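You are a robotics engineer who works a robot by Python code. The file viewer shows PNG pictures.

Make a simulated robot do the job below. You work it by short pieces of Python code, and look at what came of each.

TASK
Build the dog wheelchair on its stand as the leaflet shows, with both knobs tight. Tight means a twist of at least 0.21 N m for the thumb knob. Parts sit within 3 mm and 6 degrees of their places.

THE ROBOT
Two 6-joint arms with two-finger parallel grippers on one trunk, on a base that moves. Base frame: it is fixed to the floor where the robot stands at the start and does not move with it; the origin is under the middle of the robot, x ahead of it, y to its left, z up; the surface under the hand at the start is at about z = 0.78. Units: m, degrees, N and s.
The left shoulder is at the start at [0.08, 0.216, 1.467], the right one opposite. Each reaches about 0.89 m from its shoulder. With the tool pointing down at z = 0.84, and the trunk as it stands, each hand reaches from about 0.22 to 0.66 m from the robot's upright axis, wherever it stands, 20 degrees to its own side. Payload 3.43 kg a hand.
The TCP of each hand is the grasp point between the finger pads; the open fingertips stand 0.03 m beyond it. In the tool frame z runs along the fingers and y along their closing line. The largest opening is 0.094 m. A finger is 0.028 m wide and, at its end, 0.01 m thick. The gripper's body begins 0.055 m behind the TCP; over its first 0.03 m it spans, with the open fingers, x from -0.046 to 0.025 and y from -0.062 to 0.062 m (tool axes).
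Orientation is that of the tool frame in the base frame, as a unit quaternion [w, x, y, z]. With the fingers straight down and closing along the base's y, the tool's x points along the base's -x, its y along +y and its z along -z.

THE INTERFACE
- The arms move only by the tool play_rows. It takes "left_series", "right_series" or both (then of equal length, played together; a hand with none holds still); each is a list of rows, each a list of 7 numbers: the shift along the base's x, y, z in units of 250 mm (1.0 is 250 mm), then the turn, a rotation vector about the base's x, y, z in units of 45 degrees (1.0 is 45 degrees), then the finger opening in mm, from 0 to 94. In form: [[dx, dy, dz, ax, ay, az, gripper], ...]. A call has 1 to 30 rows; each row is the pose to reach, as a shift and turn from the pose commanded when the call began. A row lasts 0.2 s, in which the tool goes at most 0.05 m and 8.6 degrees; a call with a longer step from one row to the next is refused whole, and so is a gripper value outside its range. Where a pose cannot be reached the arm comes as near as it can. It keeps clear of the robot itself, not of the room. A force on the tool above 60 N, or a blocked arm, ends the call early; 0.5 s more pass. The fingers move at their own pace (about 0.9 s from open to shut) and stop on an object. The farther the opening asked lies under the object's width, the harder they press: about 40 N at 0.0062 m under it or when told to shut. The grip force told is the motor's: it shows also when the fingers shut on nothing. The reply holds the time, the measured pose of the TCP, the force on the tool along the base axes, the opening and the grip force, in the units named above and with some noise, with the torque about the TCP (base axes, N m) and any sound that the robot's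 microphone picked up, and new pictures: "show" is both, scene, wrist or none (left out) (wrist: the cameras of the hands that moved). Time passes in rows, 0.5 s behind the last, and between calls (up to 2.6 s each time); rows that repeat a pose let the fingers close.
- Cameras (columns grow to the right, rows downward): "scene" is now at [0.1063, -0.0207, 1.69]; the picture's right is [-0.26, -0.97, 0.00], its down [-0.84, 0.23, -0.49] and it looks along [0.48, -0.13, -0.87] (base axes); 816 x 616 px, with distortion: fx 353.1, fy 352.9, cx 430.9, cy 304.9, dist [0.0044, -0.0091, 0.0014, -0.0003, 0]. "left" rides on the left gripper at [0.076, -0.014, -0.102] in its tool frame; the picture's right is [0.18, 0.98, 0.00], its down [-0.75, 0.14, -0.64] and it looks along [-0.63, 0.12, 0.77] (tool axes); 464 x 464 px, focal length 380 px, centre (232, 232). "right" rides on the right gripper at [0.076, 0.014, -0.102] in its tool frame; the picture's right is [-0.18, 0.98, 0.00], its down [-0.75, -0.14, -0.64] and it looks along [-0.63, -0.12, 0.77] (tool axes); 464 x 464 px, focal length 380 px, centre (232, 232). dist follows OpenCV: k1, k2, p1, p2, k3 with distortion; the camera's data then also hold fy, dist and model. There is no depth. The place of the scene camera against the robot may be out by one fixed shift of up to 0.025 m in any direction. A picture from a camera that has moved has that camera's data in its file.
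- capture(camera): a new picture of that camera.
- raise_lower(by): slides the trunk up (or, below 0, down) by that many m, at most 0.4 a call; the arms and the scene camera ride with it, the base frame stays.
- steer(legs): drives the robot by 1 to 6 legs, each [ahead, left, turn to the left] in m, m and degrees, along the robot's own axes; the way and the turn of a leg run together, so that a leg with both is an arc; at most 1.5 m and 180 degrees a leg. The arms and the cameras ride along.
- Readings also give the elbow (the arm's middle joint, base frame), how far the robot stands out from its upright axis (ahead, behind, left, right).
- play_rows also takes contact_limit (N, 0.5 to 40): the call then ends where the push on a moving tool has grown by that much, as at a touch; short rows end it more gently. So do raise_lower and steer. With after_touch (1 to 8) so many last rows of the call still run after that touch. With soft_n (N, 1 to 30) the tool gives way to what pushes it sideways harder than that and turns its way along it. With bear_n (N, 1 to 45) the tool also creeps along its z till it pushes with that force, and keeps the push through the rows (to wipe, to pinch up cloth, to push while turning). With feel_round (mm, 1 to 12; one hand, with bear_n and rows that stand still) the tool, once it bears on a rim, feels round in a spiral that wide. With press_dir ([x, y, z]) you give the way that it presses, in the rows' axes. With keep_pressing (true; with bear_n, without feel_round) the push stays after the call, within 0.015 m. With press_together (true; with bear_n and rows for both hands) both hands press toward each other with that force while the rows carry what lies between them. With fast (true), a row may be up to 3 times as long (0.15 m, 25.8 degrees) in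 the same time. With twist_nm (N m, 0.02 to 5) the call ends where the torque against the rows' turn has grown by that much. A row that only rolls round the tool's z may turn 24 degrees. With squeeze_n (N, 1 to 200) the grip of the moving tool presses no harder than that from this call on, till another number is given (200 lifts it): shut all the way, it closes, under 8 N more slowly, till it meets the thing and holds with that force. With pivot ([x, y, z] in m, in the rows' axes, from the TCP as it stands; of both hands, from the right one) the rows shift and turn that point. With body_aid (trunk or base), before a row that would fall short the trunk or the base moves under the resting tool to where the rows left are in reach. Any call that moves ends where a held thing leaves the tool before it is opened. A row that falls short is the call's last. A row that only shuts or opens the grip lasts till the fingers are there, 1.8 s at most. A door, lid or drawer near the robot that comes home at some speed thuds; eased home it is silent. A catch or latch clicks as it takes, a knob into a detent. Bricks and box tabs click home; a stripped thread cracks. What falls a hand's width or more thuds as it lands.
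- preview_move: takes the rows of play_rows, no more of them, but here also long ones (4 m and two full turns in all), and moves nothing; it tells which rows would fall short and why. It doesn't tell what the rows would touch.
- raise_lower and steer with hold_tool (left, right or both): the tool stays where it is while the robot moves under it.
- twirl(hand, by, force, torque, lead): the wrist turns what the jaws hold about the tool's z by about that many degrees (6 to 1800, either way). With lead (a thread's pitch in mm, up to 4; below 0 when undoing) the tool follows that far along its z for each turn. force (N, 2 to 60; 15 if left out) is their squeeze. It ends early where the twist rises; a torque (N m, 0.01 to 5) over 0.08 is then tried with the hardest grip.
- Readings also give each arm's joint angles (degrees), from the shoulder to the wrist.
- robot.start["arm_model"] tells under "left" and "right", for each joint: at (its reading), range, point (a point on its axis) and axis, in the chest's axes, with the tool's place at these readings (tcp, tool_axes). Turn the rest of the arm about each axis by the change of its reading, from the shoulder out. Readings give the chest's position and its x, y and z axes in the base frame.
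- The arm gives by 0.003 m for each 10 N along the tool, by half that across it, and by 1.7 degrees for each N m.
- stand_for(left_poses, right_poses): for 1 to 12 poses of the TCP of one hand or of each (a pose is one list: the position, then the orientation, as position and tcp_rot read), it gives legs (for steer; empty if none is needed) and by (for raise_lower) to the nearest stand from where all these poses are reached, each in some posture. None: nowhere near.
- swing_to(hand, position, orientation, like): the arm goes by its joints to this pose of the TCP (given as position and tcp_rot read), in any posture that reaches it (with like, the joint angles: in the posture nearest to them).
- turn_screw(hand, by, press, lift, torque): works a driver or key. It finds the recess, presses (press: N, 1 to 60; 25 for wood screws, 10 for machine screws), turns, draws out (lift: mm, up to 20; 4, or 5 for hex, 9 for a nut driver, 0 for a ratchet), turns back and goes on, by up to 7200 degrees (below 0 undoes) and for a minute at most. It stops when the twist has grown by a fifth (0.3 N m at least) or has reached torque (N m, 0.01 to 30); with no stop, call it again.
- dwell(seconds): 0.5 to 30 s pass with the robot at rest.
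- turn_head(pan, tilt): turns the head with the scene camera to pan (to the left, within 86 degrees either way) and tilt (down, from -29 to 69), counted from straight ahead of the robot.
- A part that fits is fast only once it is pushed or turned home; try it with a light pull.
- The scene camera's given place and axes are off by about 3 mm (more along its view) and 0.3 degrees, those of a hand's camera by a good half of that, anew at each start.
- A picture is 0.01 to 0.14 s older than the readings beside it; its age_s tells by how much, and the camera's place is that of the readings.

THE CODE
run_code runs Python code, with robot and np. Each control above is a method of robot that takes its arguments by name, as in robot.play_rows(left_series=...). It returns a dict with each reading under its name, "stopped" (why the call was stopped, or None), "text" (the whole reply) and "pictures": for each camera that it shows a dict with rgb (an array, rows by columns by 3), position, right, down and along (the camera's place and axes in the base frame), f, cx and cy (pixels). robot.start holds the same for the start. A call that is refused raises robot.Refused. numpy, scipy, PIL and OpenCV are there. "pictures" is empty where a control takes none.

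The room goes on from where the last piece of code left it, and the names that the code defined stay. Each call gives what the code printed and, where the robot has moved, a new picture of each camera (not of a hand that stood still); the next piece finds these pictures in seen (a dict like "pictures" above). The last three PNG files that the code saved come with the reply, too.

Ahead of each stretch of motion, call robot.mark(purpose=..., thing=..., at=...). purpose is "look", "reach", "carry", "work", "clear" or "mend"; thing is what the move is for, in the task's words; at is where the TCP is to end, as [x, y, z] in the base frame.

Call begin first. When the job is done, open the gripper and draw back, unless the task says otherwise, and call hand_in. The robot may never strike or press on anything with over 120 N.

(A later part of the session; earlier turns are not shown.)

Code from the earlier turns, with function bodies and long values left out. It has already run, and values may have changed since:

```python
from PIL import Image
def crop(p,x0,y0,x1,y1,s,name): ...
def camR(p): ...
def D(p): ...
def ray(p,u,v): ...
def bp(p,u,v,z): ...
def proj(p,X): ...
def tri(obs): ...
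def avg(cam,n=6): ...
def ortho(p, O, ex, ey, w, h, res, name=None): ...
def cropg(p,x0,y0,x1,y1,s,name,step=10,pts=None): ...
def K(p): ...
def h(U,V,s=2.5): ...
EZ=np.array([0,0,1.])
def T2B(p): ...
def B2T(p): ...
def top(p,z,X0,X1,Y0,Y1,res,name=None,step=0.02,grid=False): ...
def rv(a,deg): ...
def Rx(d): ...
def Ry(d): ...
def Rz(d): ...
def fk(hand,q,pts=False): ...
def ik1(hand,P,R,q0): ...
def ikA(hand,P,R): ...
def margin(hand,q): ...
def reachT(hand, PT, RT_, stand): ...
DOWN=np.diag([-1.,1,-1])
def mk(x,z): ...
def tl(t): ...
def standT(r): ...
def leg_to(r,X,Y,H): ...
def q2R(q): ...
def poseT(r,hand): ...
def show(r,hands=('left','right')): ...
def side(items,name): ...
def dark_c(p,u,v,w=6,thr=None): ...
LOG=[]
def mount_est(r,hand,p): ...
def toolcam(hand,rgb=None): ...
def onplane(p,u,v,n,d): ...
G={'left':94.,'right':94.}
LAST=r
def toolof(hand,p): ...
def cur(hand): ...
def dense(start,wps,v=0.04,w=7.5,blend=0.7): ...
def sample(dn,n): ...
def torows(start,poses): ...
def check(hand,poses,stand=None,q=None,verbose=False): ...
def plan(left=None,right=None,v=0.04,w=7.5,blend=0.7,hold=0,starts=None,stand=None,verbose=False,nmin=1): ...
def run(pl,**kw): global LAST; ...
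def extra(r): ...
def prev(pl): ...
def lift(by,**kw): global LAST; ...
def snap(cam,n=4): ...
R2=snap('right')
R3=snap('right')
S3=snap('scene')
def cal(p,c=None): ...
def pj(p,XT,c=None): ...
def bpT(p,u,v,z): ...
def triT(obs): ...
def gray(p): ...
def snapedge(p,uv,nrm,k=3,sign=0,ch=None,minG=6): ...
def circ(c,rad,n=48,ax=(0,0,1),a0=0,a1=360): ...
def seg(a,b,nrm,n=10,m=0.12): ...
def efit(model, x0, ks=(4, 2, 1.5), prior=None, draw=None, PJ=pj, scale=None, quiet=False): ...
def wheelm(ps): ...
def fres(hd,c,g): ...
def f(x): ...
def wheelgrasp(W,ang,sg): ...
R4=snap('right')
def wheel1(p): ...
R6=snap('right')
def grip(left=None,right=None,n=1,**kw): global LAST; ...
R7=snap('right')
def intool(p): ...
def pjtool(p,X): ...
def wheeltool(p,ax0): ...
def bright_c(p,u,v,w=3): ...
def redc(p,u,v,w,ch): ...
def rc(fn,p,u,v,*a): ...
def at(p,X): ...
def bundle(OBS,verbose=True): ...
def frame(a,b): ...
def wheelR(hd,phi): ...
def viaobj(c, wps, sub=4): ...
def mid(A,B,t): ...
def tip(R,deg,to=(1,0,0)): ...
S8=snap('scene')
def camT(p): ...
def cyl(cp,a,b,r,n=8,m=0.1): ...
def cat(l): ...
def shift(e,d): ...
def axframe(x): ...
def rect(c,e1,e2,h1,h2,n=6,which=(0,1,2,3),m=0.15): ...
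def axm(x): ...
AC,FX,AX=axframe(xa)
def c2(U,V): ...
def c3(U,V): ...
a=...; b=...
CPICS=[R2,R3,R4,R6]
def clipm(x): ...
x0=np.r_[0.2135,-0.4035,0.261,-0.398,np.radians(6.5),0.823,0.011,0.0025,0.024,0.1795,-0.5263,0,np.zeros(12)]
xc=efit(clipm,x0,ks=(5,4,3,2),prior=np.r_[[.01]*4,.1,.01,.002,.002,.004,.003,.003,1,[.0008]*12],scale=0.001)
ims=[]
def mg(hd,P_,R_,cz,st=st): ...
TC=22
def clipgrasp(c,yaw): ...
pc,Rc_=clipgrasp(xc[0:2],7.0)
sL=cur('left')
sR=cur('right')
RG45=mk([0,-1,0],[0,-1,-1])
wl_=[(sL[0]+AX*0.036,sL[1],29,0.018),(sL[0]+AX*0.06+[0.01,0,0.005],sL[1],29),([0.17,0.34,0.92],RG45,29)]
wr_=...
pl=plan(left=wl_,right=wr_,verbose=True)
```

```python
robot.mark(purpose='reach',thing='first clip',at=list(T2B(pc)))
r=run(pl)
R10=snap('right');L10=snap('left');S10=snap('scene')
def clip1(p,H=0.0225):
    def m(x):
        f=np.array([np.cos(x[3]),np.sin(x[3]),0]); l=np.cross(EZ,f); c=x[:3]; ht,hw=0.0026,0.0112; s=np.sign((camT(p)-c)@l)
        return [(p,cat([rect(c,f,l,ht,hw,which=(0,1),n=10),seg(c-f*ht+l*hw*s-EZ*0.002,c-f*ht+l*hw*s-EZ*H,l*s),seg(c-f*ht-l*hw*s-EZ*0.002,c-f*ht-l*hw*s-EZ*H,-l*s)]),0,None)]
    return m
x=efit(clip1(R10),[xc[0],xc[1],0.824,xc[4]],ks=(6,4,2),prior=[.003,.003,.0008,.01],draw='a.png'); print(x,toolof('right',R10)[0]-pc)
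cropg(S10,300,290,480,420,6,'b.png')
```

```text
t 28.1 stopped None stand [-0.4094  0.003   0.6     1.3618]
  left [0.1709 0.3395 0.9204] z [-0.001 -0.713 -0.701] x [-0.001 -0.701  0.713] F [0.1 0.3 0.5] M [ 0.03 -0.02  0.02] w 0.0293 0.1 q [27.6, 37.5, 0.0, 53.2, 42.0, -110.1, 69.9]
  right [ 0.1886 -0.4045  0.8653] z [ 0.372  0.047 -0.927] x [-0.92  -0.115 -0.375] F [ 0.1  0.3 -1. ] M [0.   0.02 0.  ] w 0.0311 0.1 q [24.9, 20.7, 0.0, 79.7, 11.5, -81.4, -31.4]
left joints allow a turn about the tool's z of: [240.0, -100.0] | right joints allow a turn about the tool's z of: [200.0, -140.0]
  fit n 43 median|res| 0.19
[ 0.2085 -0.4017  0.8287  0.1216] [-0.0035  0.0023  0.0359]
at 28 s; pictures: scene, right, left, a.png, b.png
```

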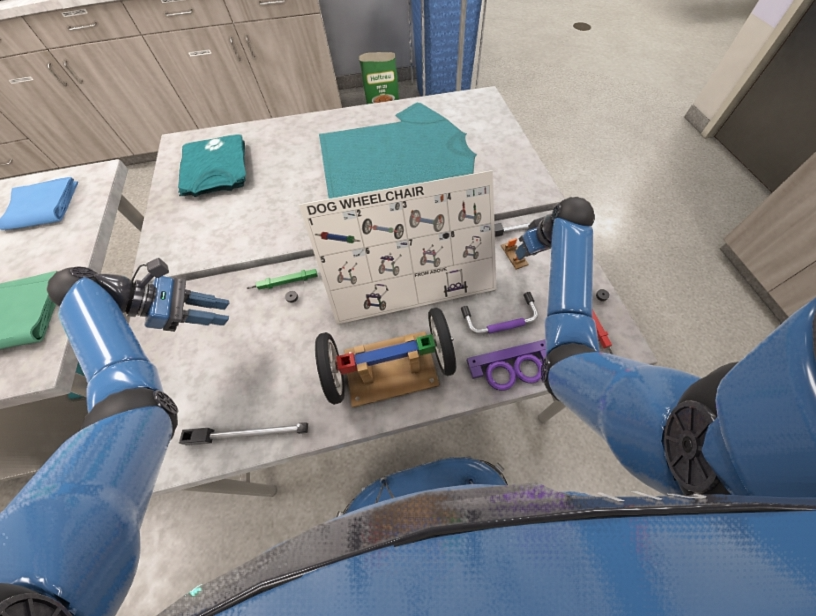

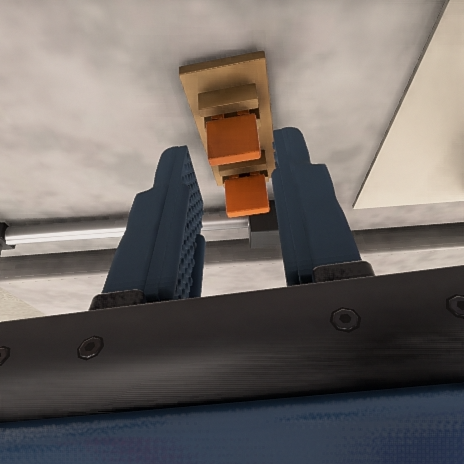

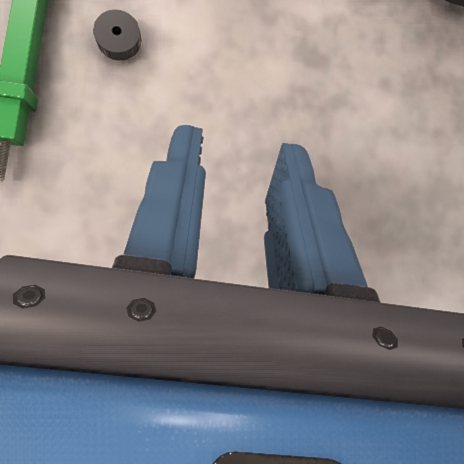

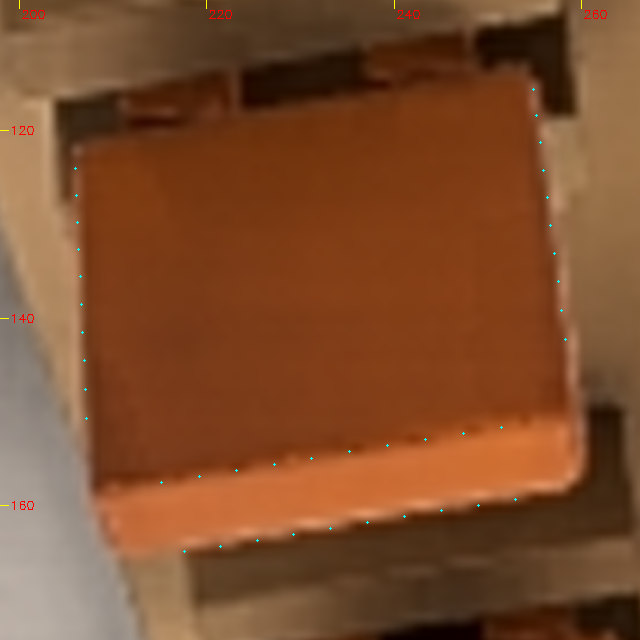

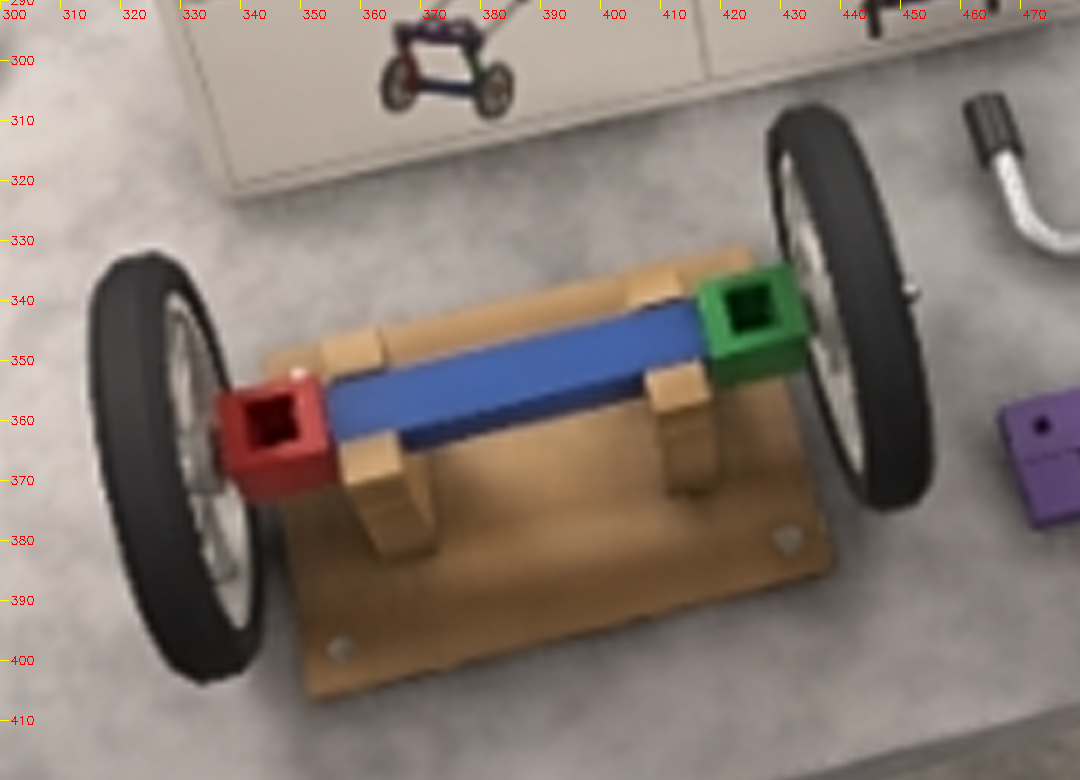

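```python
s0=toolof('right',R10)
pl=plan(right=[(s0[0]+[0.002,-0.0012,-0.012],Rc_,31),(s0[0]+[0.002,-0.0012,-0.034],Rc_,31)],starts={'right':s0},v=0.012)
r=run(pl,contact_limit=4)
R11=snap('right')
if not r['stopped']:
    r=grip(right=0)
R12=snap('right')
a=cropg(R11,150,90,330,280,3.6,None);b=cropg(R12,150,90,330,280,3.6,None);Image.fromarray(np.hstack([a,b])).save('a.png')
```

```text
check right rows 5 min margin 34.1 max step 1.9 elbow z 1.04 unreach [] end q [ 25.  21.   0.  73.  12. -75. -33.]
t 30.0 stopped None stand [-0.4094  0.003   0.6     1.3618]
  right [ 0.1927 -0.4039  0.8327] z [ 0.373  0.043 -0.927] x [-0.921 -0.104 -0.376] F [-0.6  0.1 -0.6] M [ 0.04 -0.    0.02] w 0.0311 0.0 q [24.9, 21.0, 0.0, 73.0, 11.6, -75.0, -32.0]
right joints allow a turn about the tool's z of: [200.0, -140.0]
t 30.8 stopped None stand [-0.4094  0.003   0.6     1.3618]
  right [ 0.1919 -0.4045  0.8314] z [ 0.375  0.043 -0.926] x [-0.92  -0.104 -0.378] F [-0.6 -0.5  1.5] M [ 0.   -0.03 -0.01] w 0.0228 39.9 q [24.9, 21.1, 0.0, 73.0, 11.6, -75.0, -32.1]
right joints allow a turn about the tool's z of: [200.0, -140.0]
at 31 s; pictures: scene, right, a.png
```

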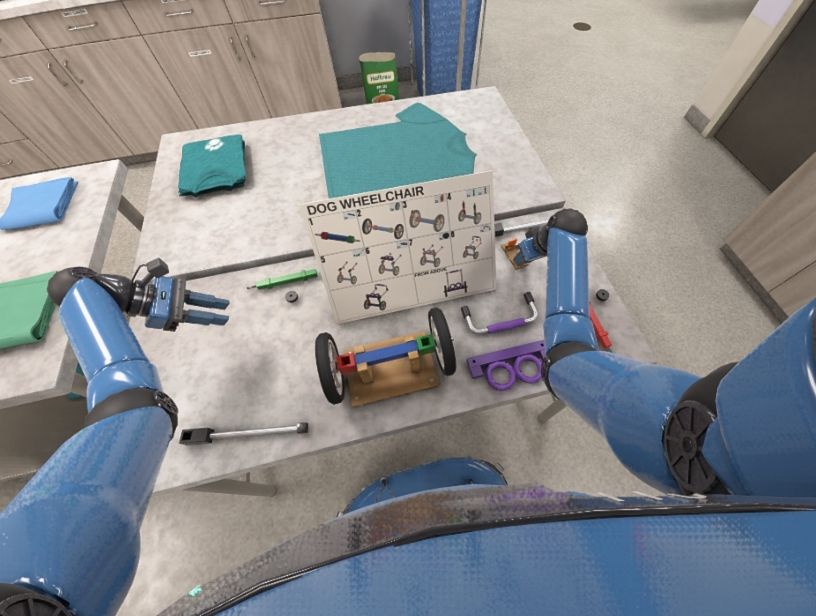

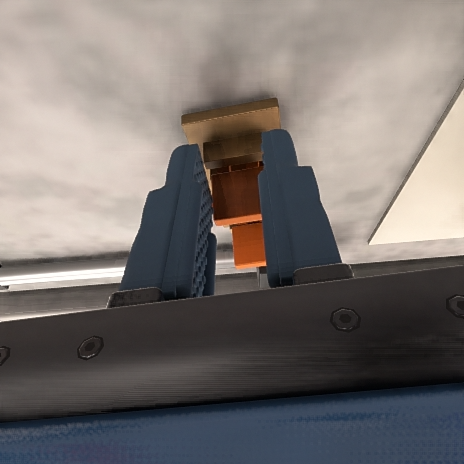

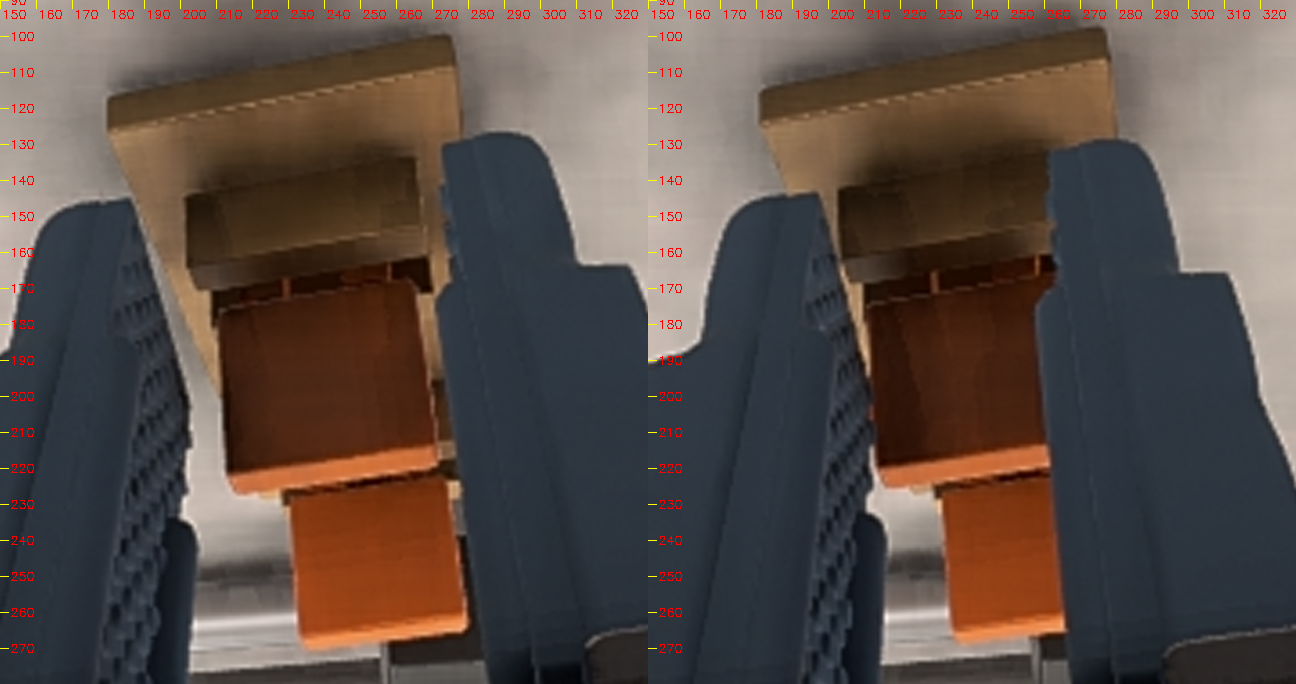

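```python
robot.mark(purpose='carry',thing='first clip',at=list(T2B([0.0,-0.157,0.9])))
r=lift(0.06)
R13=snap('right')
cropg(R13,170,100,310,250,8,'a.png')
```

```text
t 32.1 stopped None stand [-0.4094  0.0031  0.6     1.4208]
  left [0.1701 0.3403 0.9789] z [-0.    -0.712 -0.702] x [-0.001 -0.702  0.712] F [0.3 1.2 0.3] M [-0.02 -0.03  0.02] w 0.0293 0.1 q [27.7, 37.4, 0.0, 53.5, 42.0, -110.2, 70.0]
  right [ 0.1898 -0.4046  0.8931] z [ 0.373  0.043 -0.927] x [-0.921 -0.104 -0.376] F [ 0.1 -0.4  0.2] M [-0.06  0.02 -0.01] w 0.0228 40.1 q [24.8, 21.1, 0.0, 73.1, 11.6, -75.2, -32.0]
at 32 s; pictures: scene, right, left, a.png
```

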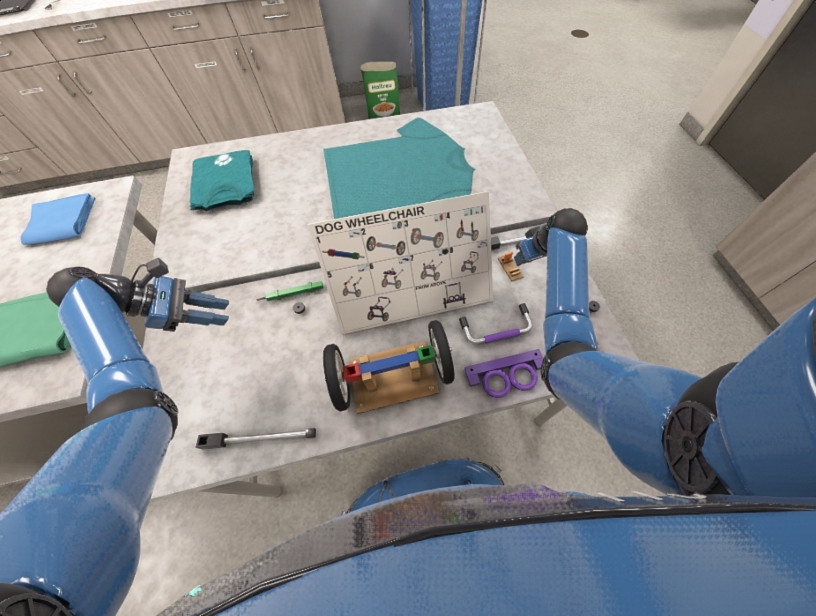

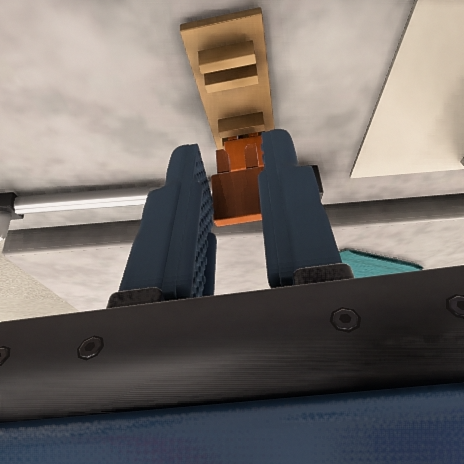

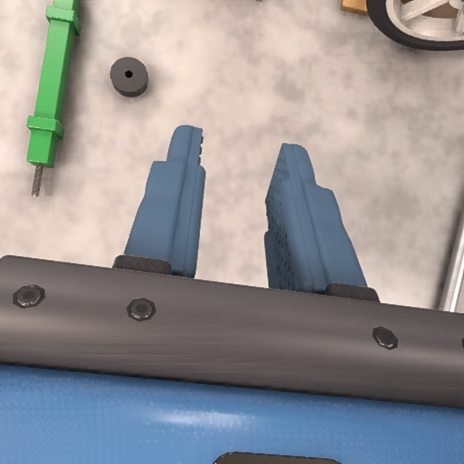

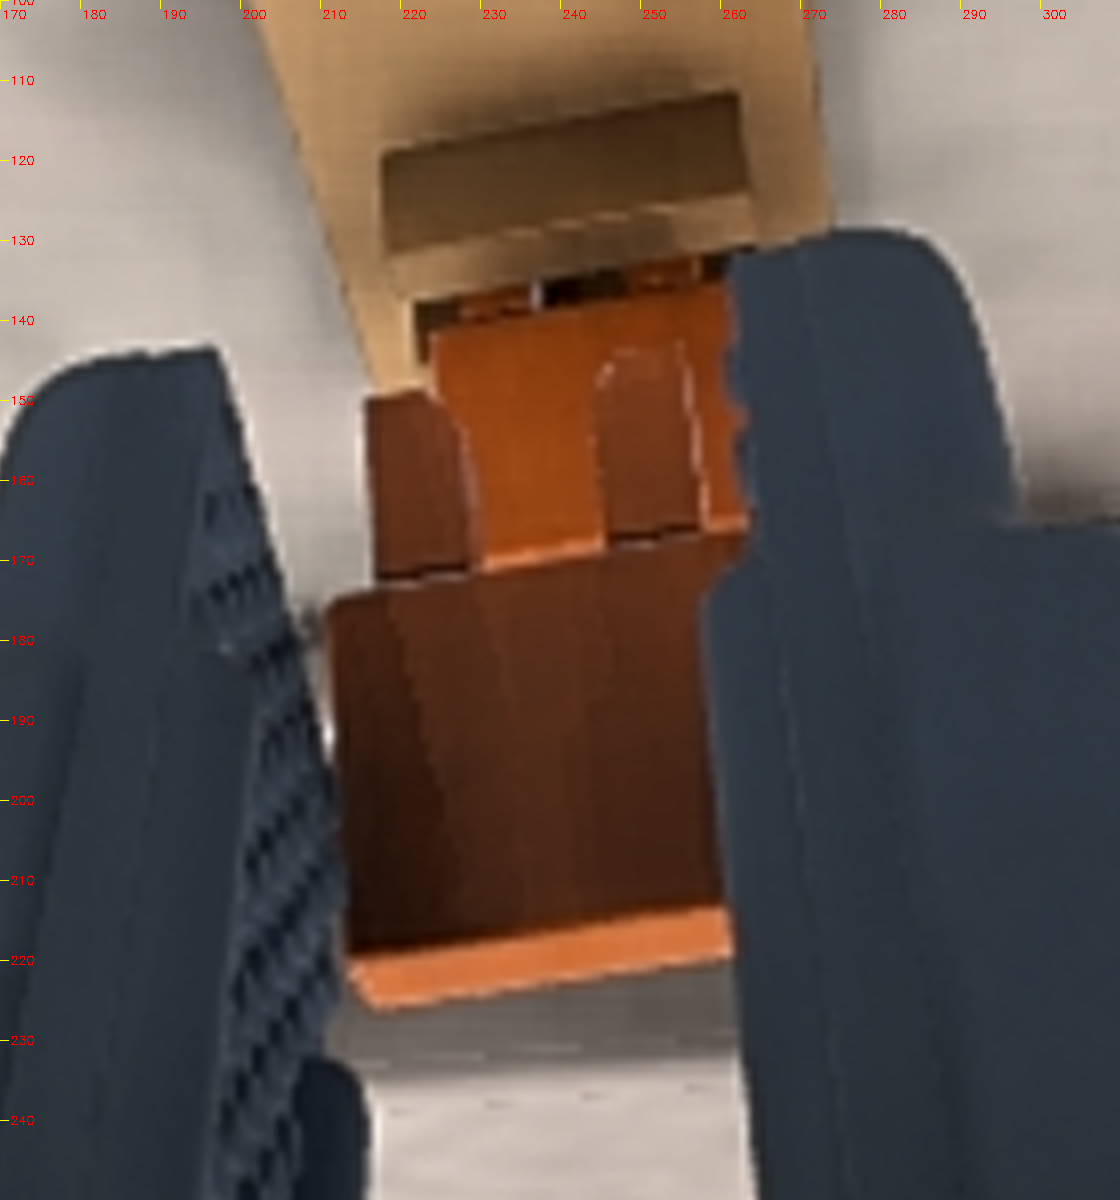

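```python
t13=cal(intool(R13))
Rg=poseT(LOG[-2],'right')[1]; up=Rg.T@EZ; fw=Rg.T@Rz(7)[:,0]; print(up,fw)
def cc(U,V): return (170+U/8,100+V/8)
for nm,uv in (('top near',cc(349,958)),('bot near',cc(328,598))):
    print(nm,onplane(t13,*uv,[0,1,0],-0.0116),onplane(t13,*uv,up,0.824-0.8322 if nm[0]=='t' else 0.824-0.8322-0.022))
def cliptool(p):
    def fr(x):
        Rr=Ry(np.degrees(x[3]))@Rz(np.degrees(x[4])); u=Rr@np.array([-np.sin(np.radians(TC)),0,-np.cos(np.radians(TC))]); f=Rr@np.array([-np.cos(np.radians(TC)),0,np.sin(np.radians(TC))]); return np.array(x[:3]),f,np.cross(u,f),u
    def m(x):
        c,f,l,u=fr(x); ht,hw=0.0026,0.0114; H,PL=x[5:7]; n=c-f*ht; q=c-f*0.002
        L=[seg(n-l*hw,n+l*hw*0.6,-f),seg(c+f*ht-l*hw,c+f*ht+l*hw*0.6,f),seg(n-l*hw-u*H*0.55,n-l*hw-u*H,-l,6),seg(n-l*0.003-u*H,n+l*0.003-u*H,-u,5)]
        for s in (1,-1):
            L+=[seg(q+s*l*x[7]-u*(H+0.001),q+s*l*x[7]-u*(H+PL-0.003),-s*l,6),seg(q+s*l*x[8]-u*(H+0.001),q+s*l*x[8]-u*(H+PL),s*l,6),seg(q+s*l*(x[7]+0.002)-u*(H+PL),q+s*l*x[8]-u*(H+PL),-u,4)]
        return [(p,cat(L),0,None)]
    return m,fr
a=onplane(t13,*cc(349,958),up,0.824-0.8322); c0=np.array([a[0],0,a[2]])+fw*0.0026
m,fr=cliptool(intool(R13))
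x=efit(m,np.r_[c0,0,0,0.022,0.014,0.0035,0.0087],ks=(3,2,1.5),prior=[.001,.0005,.001,.005,.005,.003,.003,.001,.001],PJ=pjtool,draw='a.png',scale=0.001); print(c0,x); xcl=x; CL=fr(x); print(CL)
```

```text
[-0.3776  0.001  -0.926 ] [-0.9259  0.0093  0.3775]
top near [-0.0148 -0.0116  0.0189] [-0.0104 -0.0104  0.0131]
bot near [-0.0059 -0.0116  0.039 ] [-0.0028 -0.0107  0.0337]
  fit n 69 median|res| 0.10
[-0.0128  0.      0.0141] [-0.016   0.      0.0181  0.0017 -0.0071  0.0224  0.0138  0.0037  0.0089]
(array([-0.016 ,  0.    ,  0.0181]), array([-0.9265,  0.0066,  0.3762]), array([ 0.0071,  1.    , -0.    ]), array([-0.3762,  0.0027, -0.9265]))
at 32 s; pictures: a.png
```

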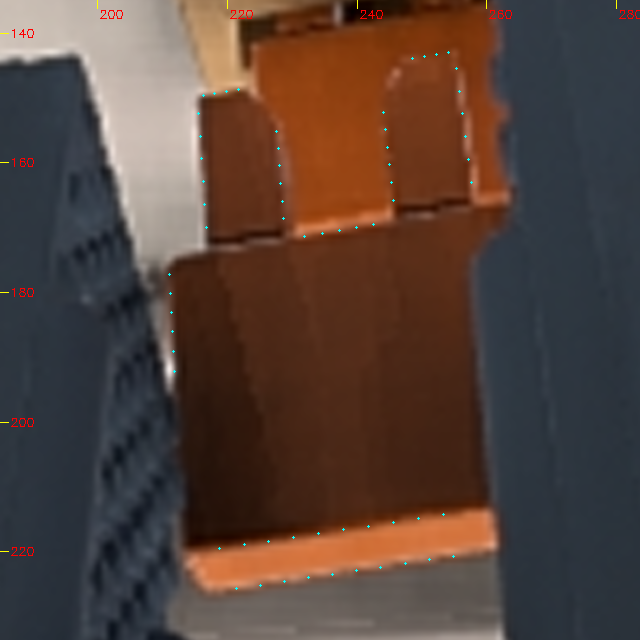

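```python
def clipboth(p):
    def m(x):
        c,f,l,u=fr(np.r_[x[:3],0,x[3]]); ht,hw=0.0026,0.0113; n=c-f*ht; H=x[4]
        return [(p,cat([seg(n-l*hw,n+l*hw,-f),seg(c+f*ht-l*hw,c+f*ht+l*hw,f),seg(n-l*hw,n-l*hw-u*H,-l),seg(n+l*hw,n+l*hw-u*H,l),seg(n-l*hw-u*H,n+l*hw-u*H,-u)]),0,None)]
    return m
x=efit(clipboth(intool(R11)),np.r_[c0+[0,-0.0005,0],0,0.022],ks=(3,2,1.5),prior=[.004,.004,.004,.005,.003],PJ=pjtool,scale=0.001,draw='a.png'); print(x)
```

```text
fit n 50 median|res| 0.18
[-0.0135  0.0003  0.0138 -0.0001  0.0222]
at 32 s; pictures: a.png
```

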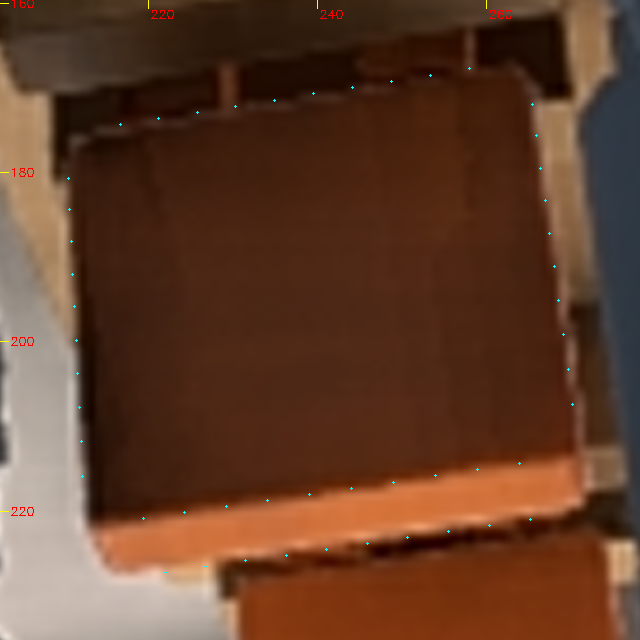

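```python
def cliptool2(p,z0):
    m,fr=cliptool(p)
    m2=lambda x:m(np.r_[x[0],x[1],z0,0,x[2],x[3:]])
    x=efit(m2,[-0.013,0.0003,0,0.022,0.0135,0.0036,0.0087],ks=(3,2,1.5),prior=[.002,.002,.005,.001,.001,.001,.001],PJ=pjtool,scale=0.001); print(x)
    c,f,l,u=fr(np.r_[x[0],x[1],z0,0,x[2]]); return c-u*(x[3]+x[4]),f,u
CT=cliptool2(intool(R13),0.0143); print(CT)
def clipR(s,CT): return frame(EZ,-s*AX)@frame(CT[2],CT[1]).T
s0=cur('right'); R1_=clipR(-1,CT); c=CT[0]; c0=s0[0]+s0[1]@c
w=viaobj(c,[(c0,s0[1],0),([0.11,-0.37,0.875],mid(s0[1],R1_,0.3),0),([0.02,-0.23,0.89],mid(s0[1],R1_,0.85),0),(AC-AX*0.146+EZ*0.018,R1_,0,0.03)])
pl=plan(right=w,starts={'right':s0}); prev(pl)
r=run(pl)
R14=snap('right')
cropg(R14,130,40,330,260,6,'a.png')
```

```text
fit n 68 median|res| 0.15
[-0.0131  0.0005 -0.0121  0.0217  0.0134  0.0035  0.0086]
(array([0.0001, 0.0003, 0.0468]), array([-0.9271,  0.0112,  0.3746]), array([-0.3746,  0.0045, -0.9272]))
 check right rows 14 min margin 6.2 max step 7.8 elbow z 1.06 unreach [] end q [   5.   -4.    0.  111.   23. -108.  -86.]
every row is in reach
t 35.5 stopped None stand [-0.4094  0.003   0.6     1.4209]
  right [ 0.0003 -0.1609  0.9246] z [ 0.005  0.37  -0.929] x [-0.021 -0.929 -0.37 ] F [ 0.1 -0.6  0.1] M [-0.01  0.01  0.01] w 0.0228 40.2 q [4.6, -3.8, 0.0, 111.1, 22.8, -107.2, -86.0]
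right joints allow a turn about the tool's z of: [250.0, -80.0]
at 35 s; pictures: scene, right, a.png
```

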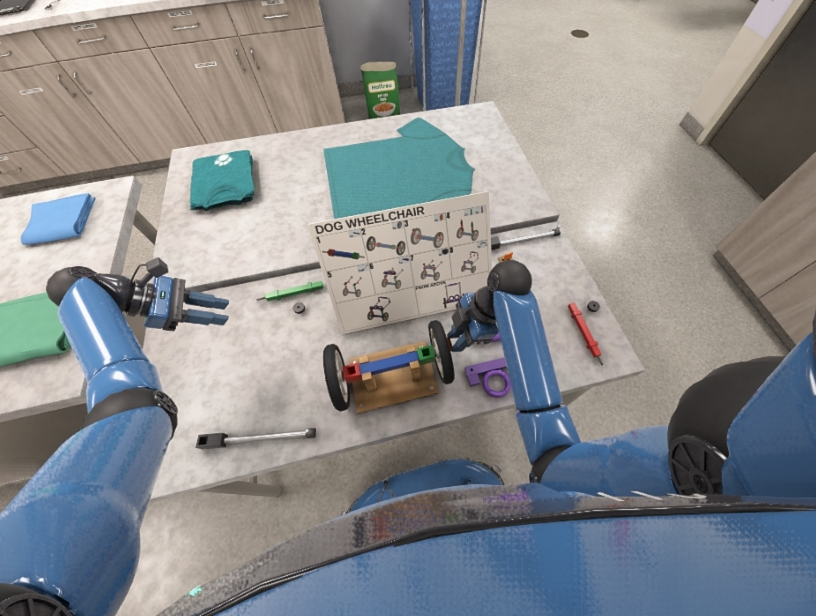

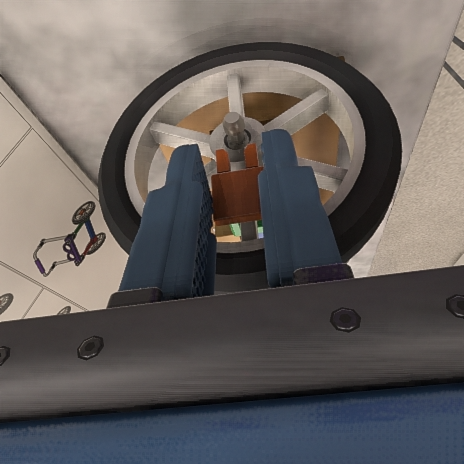

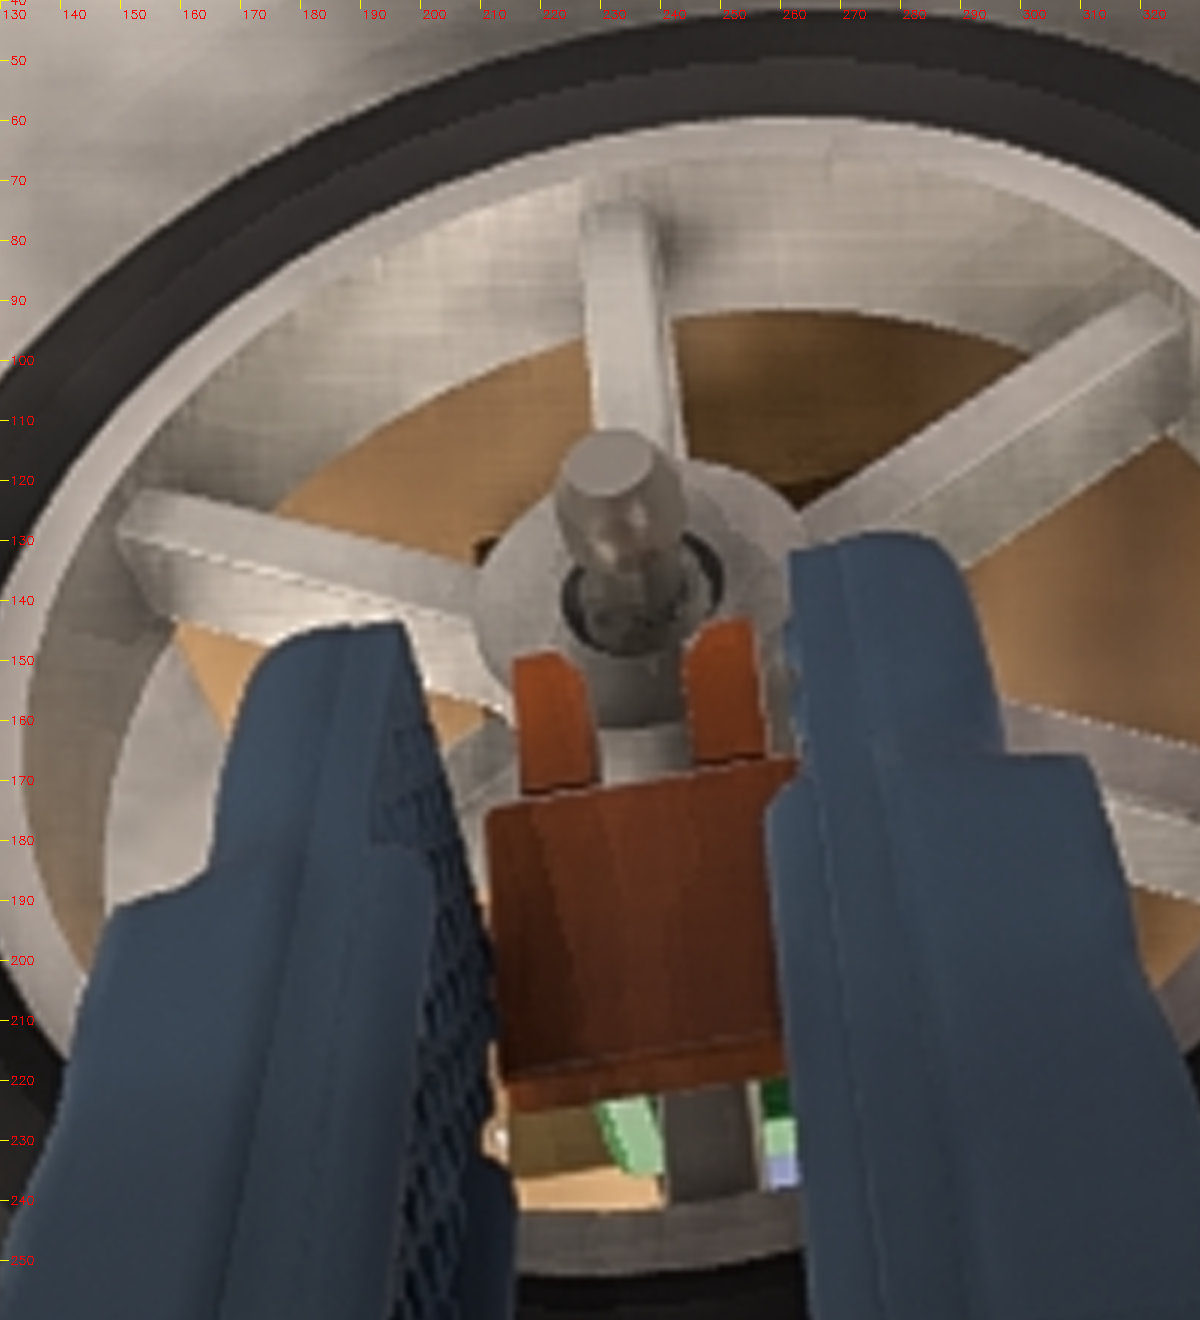

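```python
def wheelon(p,s):
    def m(x):
        ax=s*AX+FX*x[3]+EZ*x[4]; ax/=np.linalg.norm(ax); c=np.array(x[:3])
        return [(p,circ(c-ax*0.003,0.0585,96,ax),-1,None),(p,circ(c,0.014,32,ax),0,None),(p,circ(c,0.0063,24,ax),1,None),(p,circ(c+s*AX*x[5]+FX*x[6]+EZ*x[7],x[8],24,AX),0,None)]
    return m
def clipstate(p,s,CT,draw='a.png'):
    x=efit(wheelon(p,s),np.r_[AC+s*AX*0.1345,0,0,0.0145,0,0.0003,0.0033],ks=(6,4,2,1.5),prior=[.003,.003,.003,.02,.02,.002,.001,.0003,.0005],scale=0.001,draw=draw)
    P_,R_=toolof(p['cam'],p); d=x[:3]-AC; print('hub face rel axle fwd %.4f along %.4f up %.4f'%(d@FX,d@AX,d[2]),'tilt',np.degrees(x[3:5]),x[5:])
    ctr=x[:3]+FX*x[6]*0.7+EZ*0.0003; d=P_+R_@CT[0]-ctr; print('tip rel hub face: fwd %.4f out %.4f up %.4f'%(d@FX,s*d@AX,d[2])); return ctr,(P_,R_)
ctr,s0=clipstate(R14,-1,CT)
```

```text
fit n 144 median|res| 0.10
hub face rel axle fwd -0.0003 along -0.1342 up 0.0009 tilt [ 0.3941 -0.212 ] [0.0146 0.0001 0.0003 0.0033]
tip rel hub face: fwd -0.0002 out 0.0114 up 0.0160
at 35 s; pictures: a.png
```

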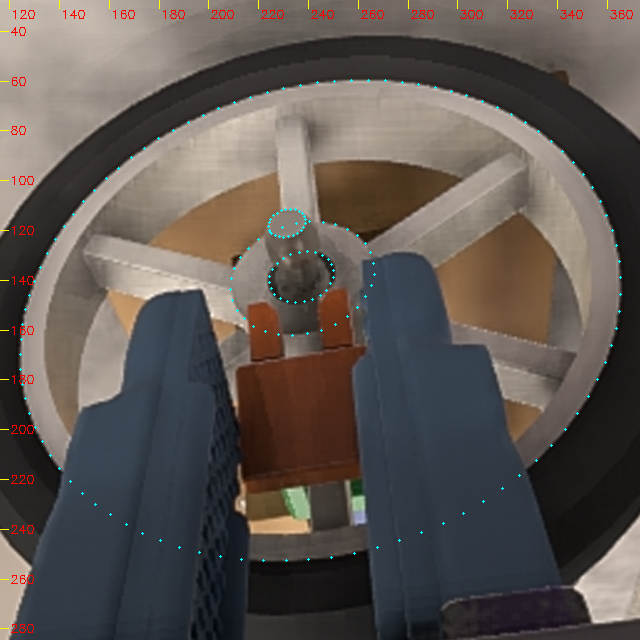

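```python
def lin(a,b,n,R,g): return [(np.array(a)+(np.array(b)-a)*t,R,g) for t in np.arange(1,n+1)/n]
def go(hand,s0,poses,**kw): return run({hand:((np.array(s0[0]),s0[1],G[hand]),poses)},**kw)
s=-1; R1_=clipR(s,CT)
def tcp_at(out,up,fwd=0): return ctr+s*AX*out+EZ*up+FX*fwd-R1_@CT[0]
poses=lin(s0[0],tcp_at(0.0052,0.0058),4,R1_,0)+lin(tcp_at(0.0052,0.0058),tcp_at(-0.001,0.0055),11,R1_,0)
r=go('right',s0,poses,contact_limit=2.5)
R15=snap('right'); ctr,s0=clipstate(R15,-1,CT)
cropg(R15,190,95,290,195,10,'b.png')
```

```text
t 37.0 stopped stopped in row 5 (right hand): the force on the tool changed by as much as was asked; the commanded pose now lies on the row's line, as far along as the tool got stand [-0.4094  0.0031  0.7     1.4209]
  right [ 0.0002 -0.156   0.9165] z [ 0.005  0.37  -0.929] x [-0.021 -0.929 -0.37 ] F [0.3 0.  0.6] M [ 0.01  0.04 -0.01] w 0.0228 39.9 q [3.7, -4.1, 0.0, 109.6, 22.6, -105.3, -85.9]
right joints allow a turn about the tool's z of: [250.0, -80.0] | stopped in row 5 (right hand): the force on the tool changed by as much as was asked; the commanded pose now lies on the row's line, as far along as the tool got
  fit n 119 median|res| 0.14
hub face rel axle fwd 0.0001 along -0.1335 up 0.0026 tilt [ 0.1223 -0.1921] [ 0.0164 -0.002   0.0003  0.0038]
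tip rel hub face: fwd 0.0013 out 0.0070 up 0.0066
at 37 s; pictures: scene, right, a.png, b.png
```

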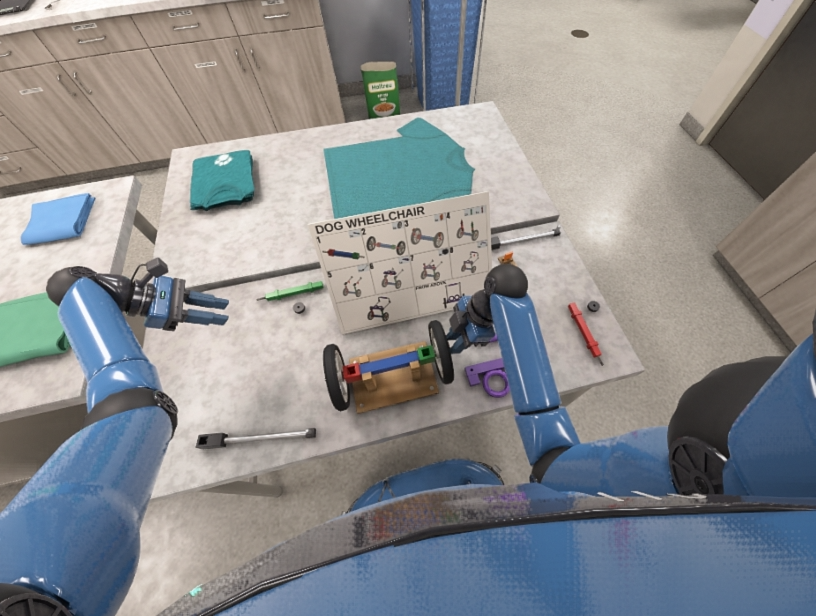

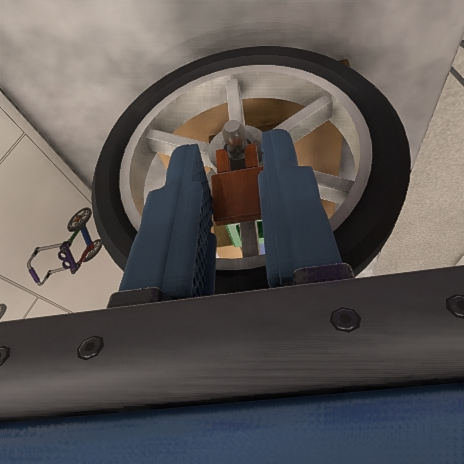

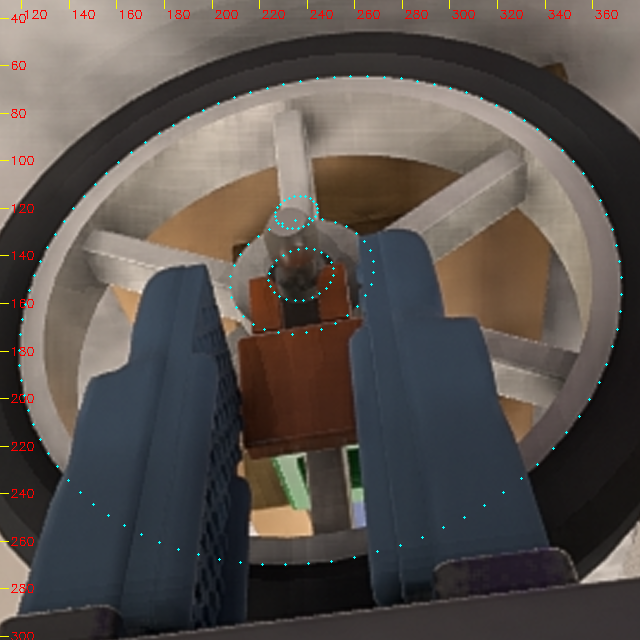

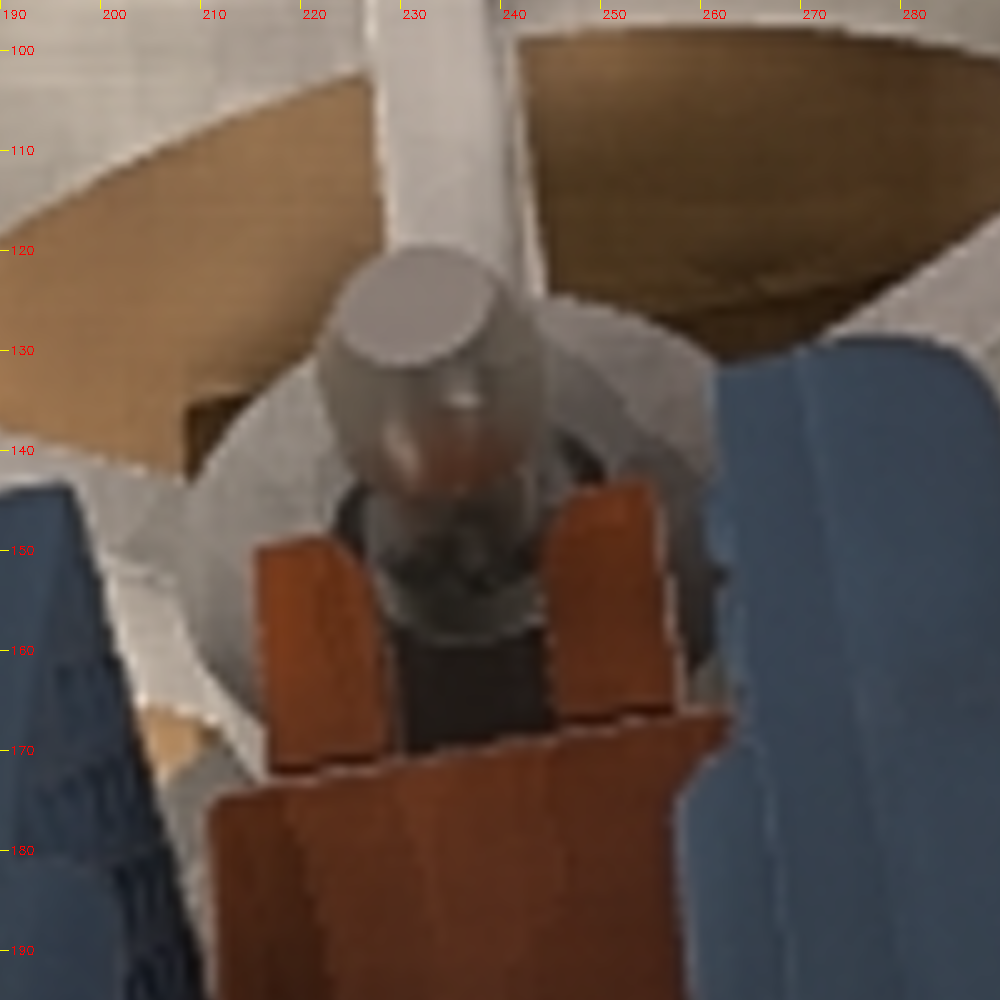

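```python
def clipstate(p,s,CT,draw='a.png',ini=None):
    x0=np.r_[AC+s*AX*0.1345 if ini is None else ini,0,0]
    m=wheelon(p,s); x=efit(lambda x:m(np.r_[x,0.0146,0,0.0003,0.0033])[:2],x0,ks=(6,4,2,1.5),prior=[.003,.003,.003,.02,.02],scale=0.001)
    y=efit(lambda y:m(np.r_[x,y[0],y[1],0.0003,0.0033])[3:],[0.0146,0],ks=(2.5,1.5),prior=[.002,.001],scale=0.001)
    P_,R_=toolof(p['cam'],p); d=x[:3]-AC; print('hub face rel axle fwd %.4f along %.4f up %.4f'%(d@FX,d@AX,d[2]),'tilt',np.degrees(x[3:5]),'stub end',y)
    ctr=x[:3]+FX*y[1]*0.7+EZ*0.0003; d=P_+R_@CT[0]-ctr; print('tip rel hub face: fwd %.4f out %.4f up %.4f'%(d@FX,s*d@AX,d[2])); return ctr,(P_,R_)
ctr,s0=clipstate(R15,-1,CT)
poses=lin(s0[0],tcp_at(0.0045,0.006),2,R1_,0)+lin(tcp_at(0.0045,0.006),tcp_at(-0.001,0.006),9,R1_,0)
r=go('right',s0,poses,contact_limit=4)
R16=snap('right'); ctr,s0=clipstate(R16,-1,CT)
cropg(R16,190,95,290,195,10,'b.png')
```

```text
fit n 99 median|res| 0.12
  fit n 24 median|res| 0.08
hub face rel axle fwd 0.0001 along -0.1335 up 0.0026 tilt [ 0.138  -0.1673] stub end [0.0147 0.    ]
tip rel hub face: fwd -0.0000 out 0.0070 up 0.0066
t 38.2 stopped stopped in row 4 (right hand): the force on the tool changed by as much as was asked; the commanded pose now lies on the row's line, as far along as the tool got stand [-0.4094  0.0031  0.7     1.4208]
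  right [ 0.0012 -0.1531  0.9153] z [ 0.005  0.37  -0.929] x [-0.021 -0.929 -0.37 ] F [0.5 0.6 0.5] M [-0.01 -0.01  0.02] w 0.0228 40.0 q [3.5, -4.1, 0.0, 109.4, 22.6, -105.1, -85.8]
right joints allow a turn about the tool's z of: [250.0, -80.0] | stopped in row 4 (right hand): the force on the tool changed by as much as was asked; the commanded pose now lies on the row's line, as far along as the tool got
  fit n 97 median|res| 0.12
  fit n 25 median|res| 0.15
hub face rel axle fwd 0.0001 along -0.1316 up 0.0007 tilt [-0.0686 -0.1462] stub end [0.0147 0.    ]
tip rel hub face: fwd 0.0007 out 0.0070 up 0.0056
at 38 s; pictures: scene, b.png
```

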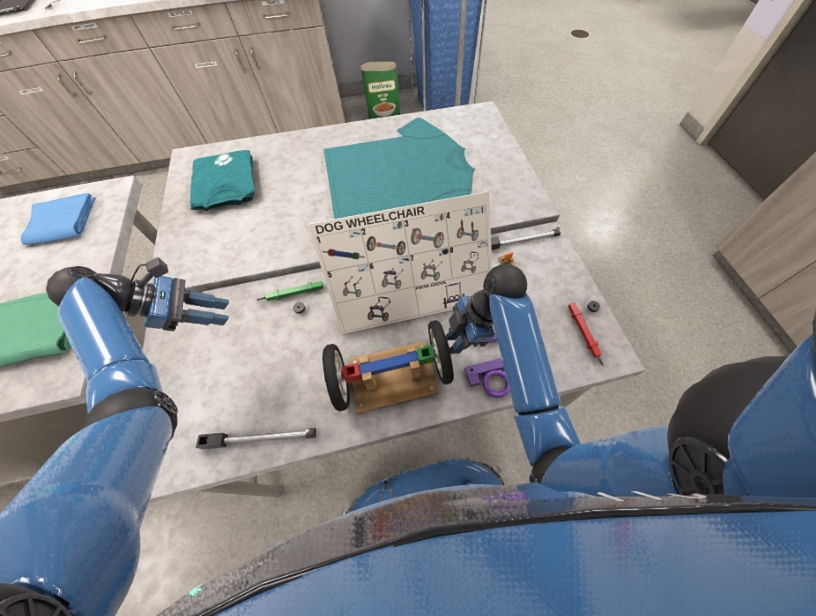

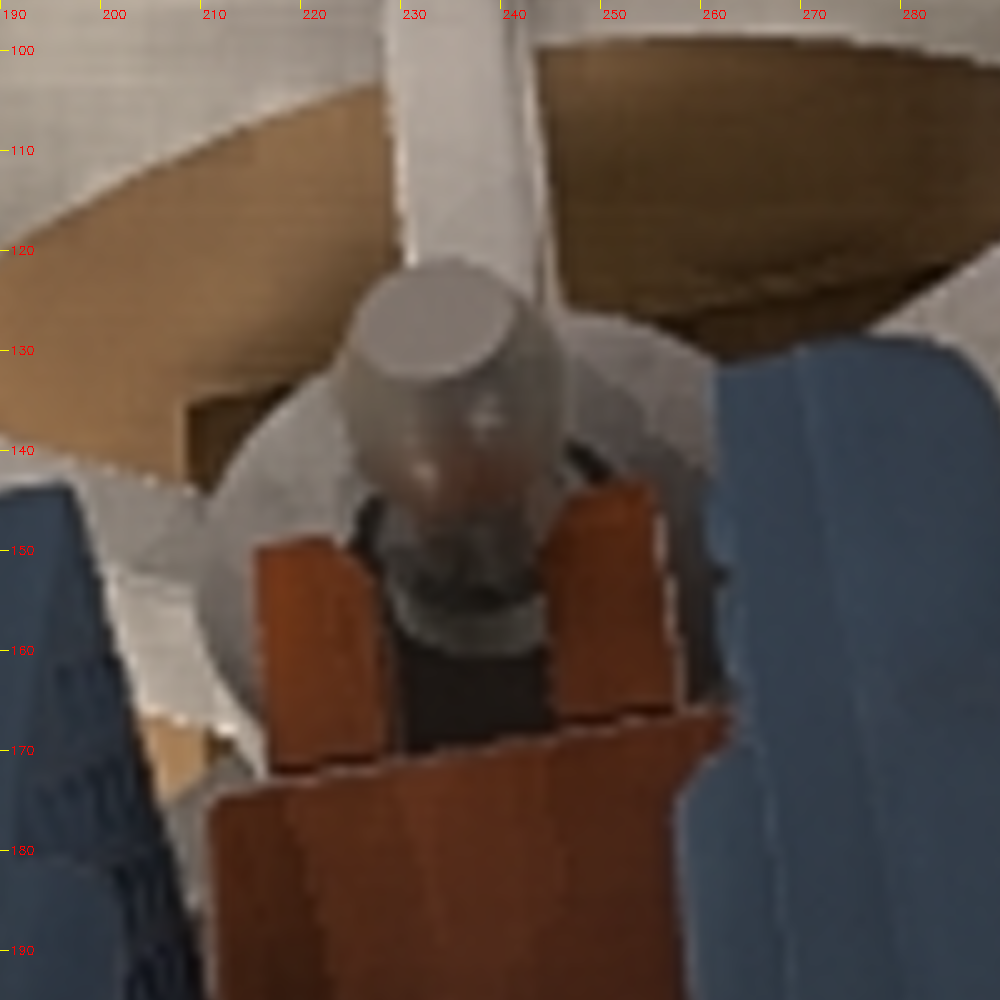

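```python
S16=snap('scene',8)
P_,R_=toolof('right',R16)
pts=[P_+R_@CT[0],P_+R_@(CT[0]+CT[2]*0.035),P_+R_@np.array([-0.014,0.0114,0.03]),P_+R_@np.array([-0.014,-0.0114,0.03]),AC-AX*0.1485]
a=cropg(S16,425,310,485,370,11,None); b=cropg(S16,425,310,485,370,11,None,pts=pj(S16,np.array(pts))); Image.fromarray(np.hstack([a,b])).save('a.png')
def sockfit(p):
    def m(x):
        o=[]
        for s in (1,-1): o.append((p,rect(np.array([x[0],x[1],0.8823])+s*np.array([x[2],1,0])*0.0854,FX,AX,0.0087,0.0086,n=8),1,[1,0,0] if s==1 else [0,1,0]))
        return o
    return efit(m,[AC[0],AC[1],AX[0]],ks=(2,1.5,1.5),scale=0.001,quiet=True)
for p in (S3,S8,S10,S16):
    sc=[bright_c(p,*at(p,[-0.058,0.0855,0.787]),3),dark_c(p,*at(p,[-0.0383,-0.189,0.7969]),3),dark_c(p,*at(p,[0.2519,0.2115,0.7958]),2)]
    print(sockfit(p),bpT(p,*sc[0],0.787)[:2],bpT(p,*sc[1],0.7969)[:2],bpT(p,*sc[2],0.7958)[:2])
Image.fromarray(np.vstack([top(cal(p),0.88,-0.05,0.05,-0.16,0.16,0.00025) for p in (S3,S10,S16)])).save('b.png')
```

```text
[0.0018 0.0016 0.0094] [-0.051   0.0898] [-0.0382 -0.1891] [0.252  0.2116]
[0.0018 0.0016 0.0092] [-0.0513  0.0895] [-0.0436 -0.1847] [0.2517 0.2114]
[0.0017 0.0009 0.0044] [-0.0606  0.0881] [-0.0383 -0.189 ] [0.2518 0.2115]
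[0.0017 0.0024 0.004 ] [-0.0567  0.0893] [-0.0381 -0.1893] [0.2519 0.2116]
at 38 s; pictures: a.png, b.png
```

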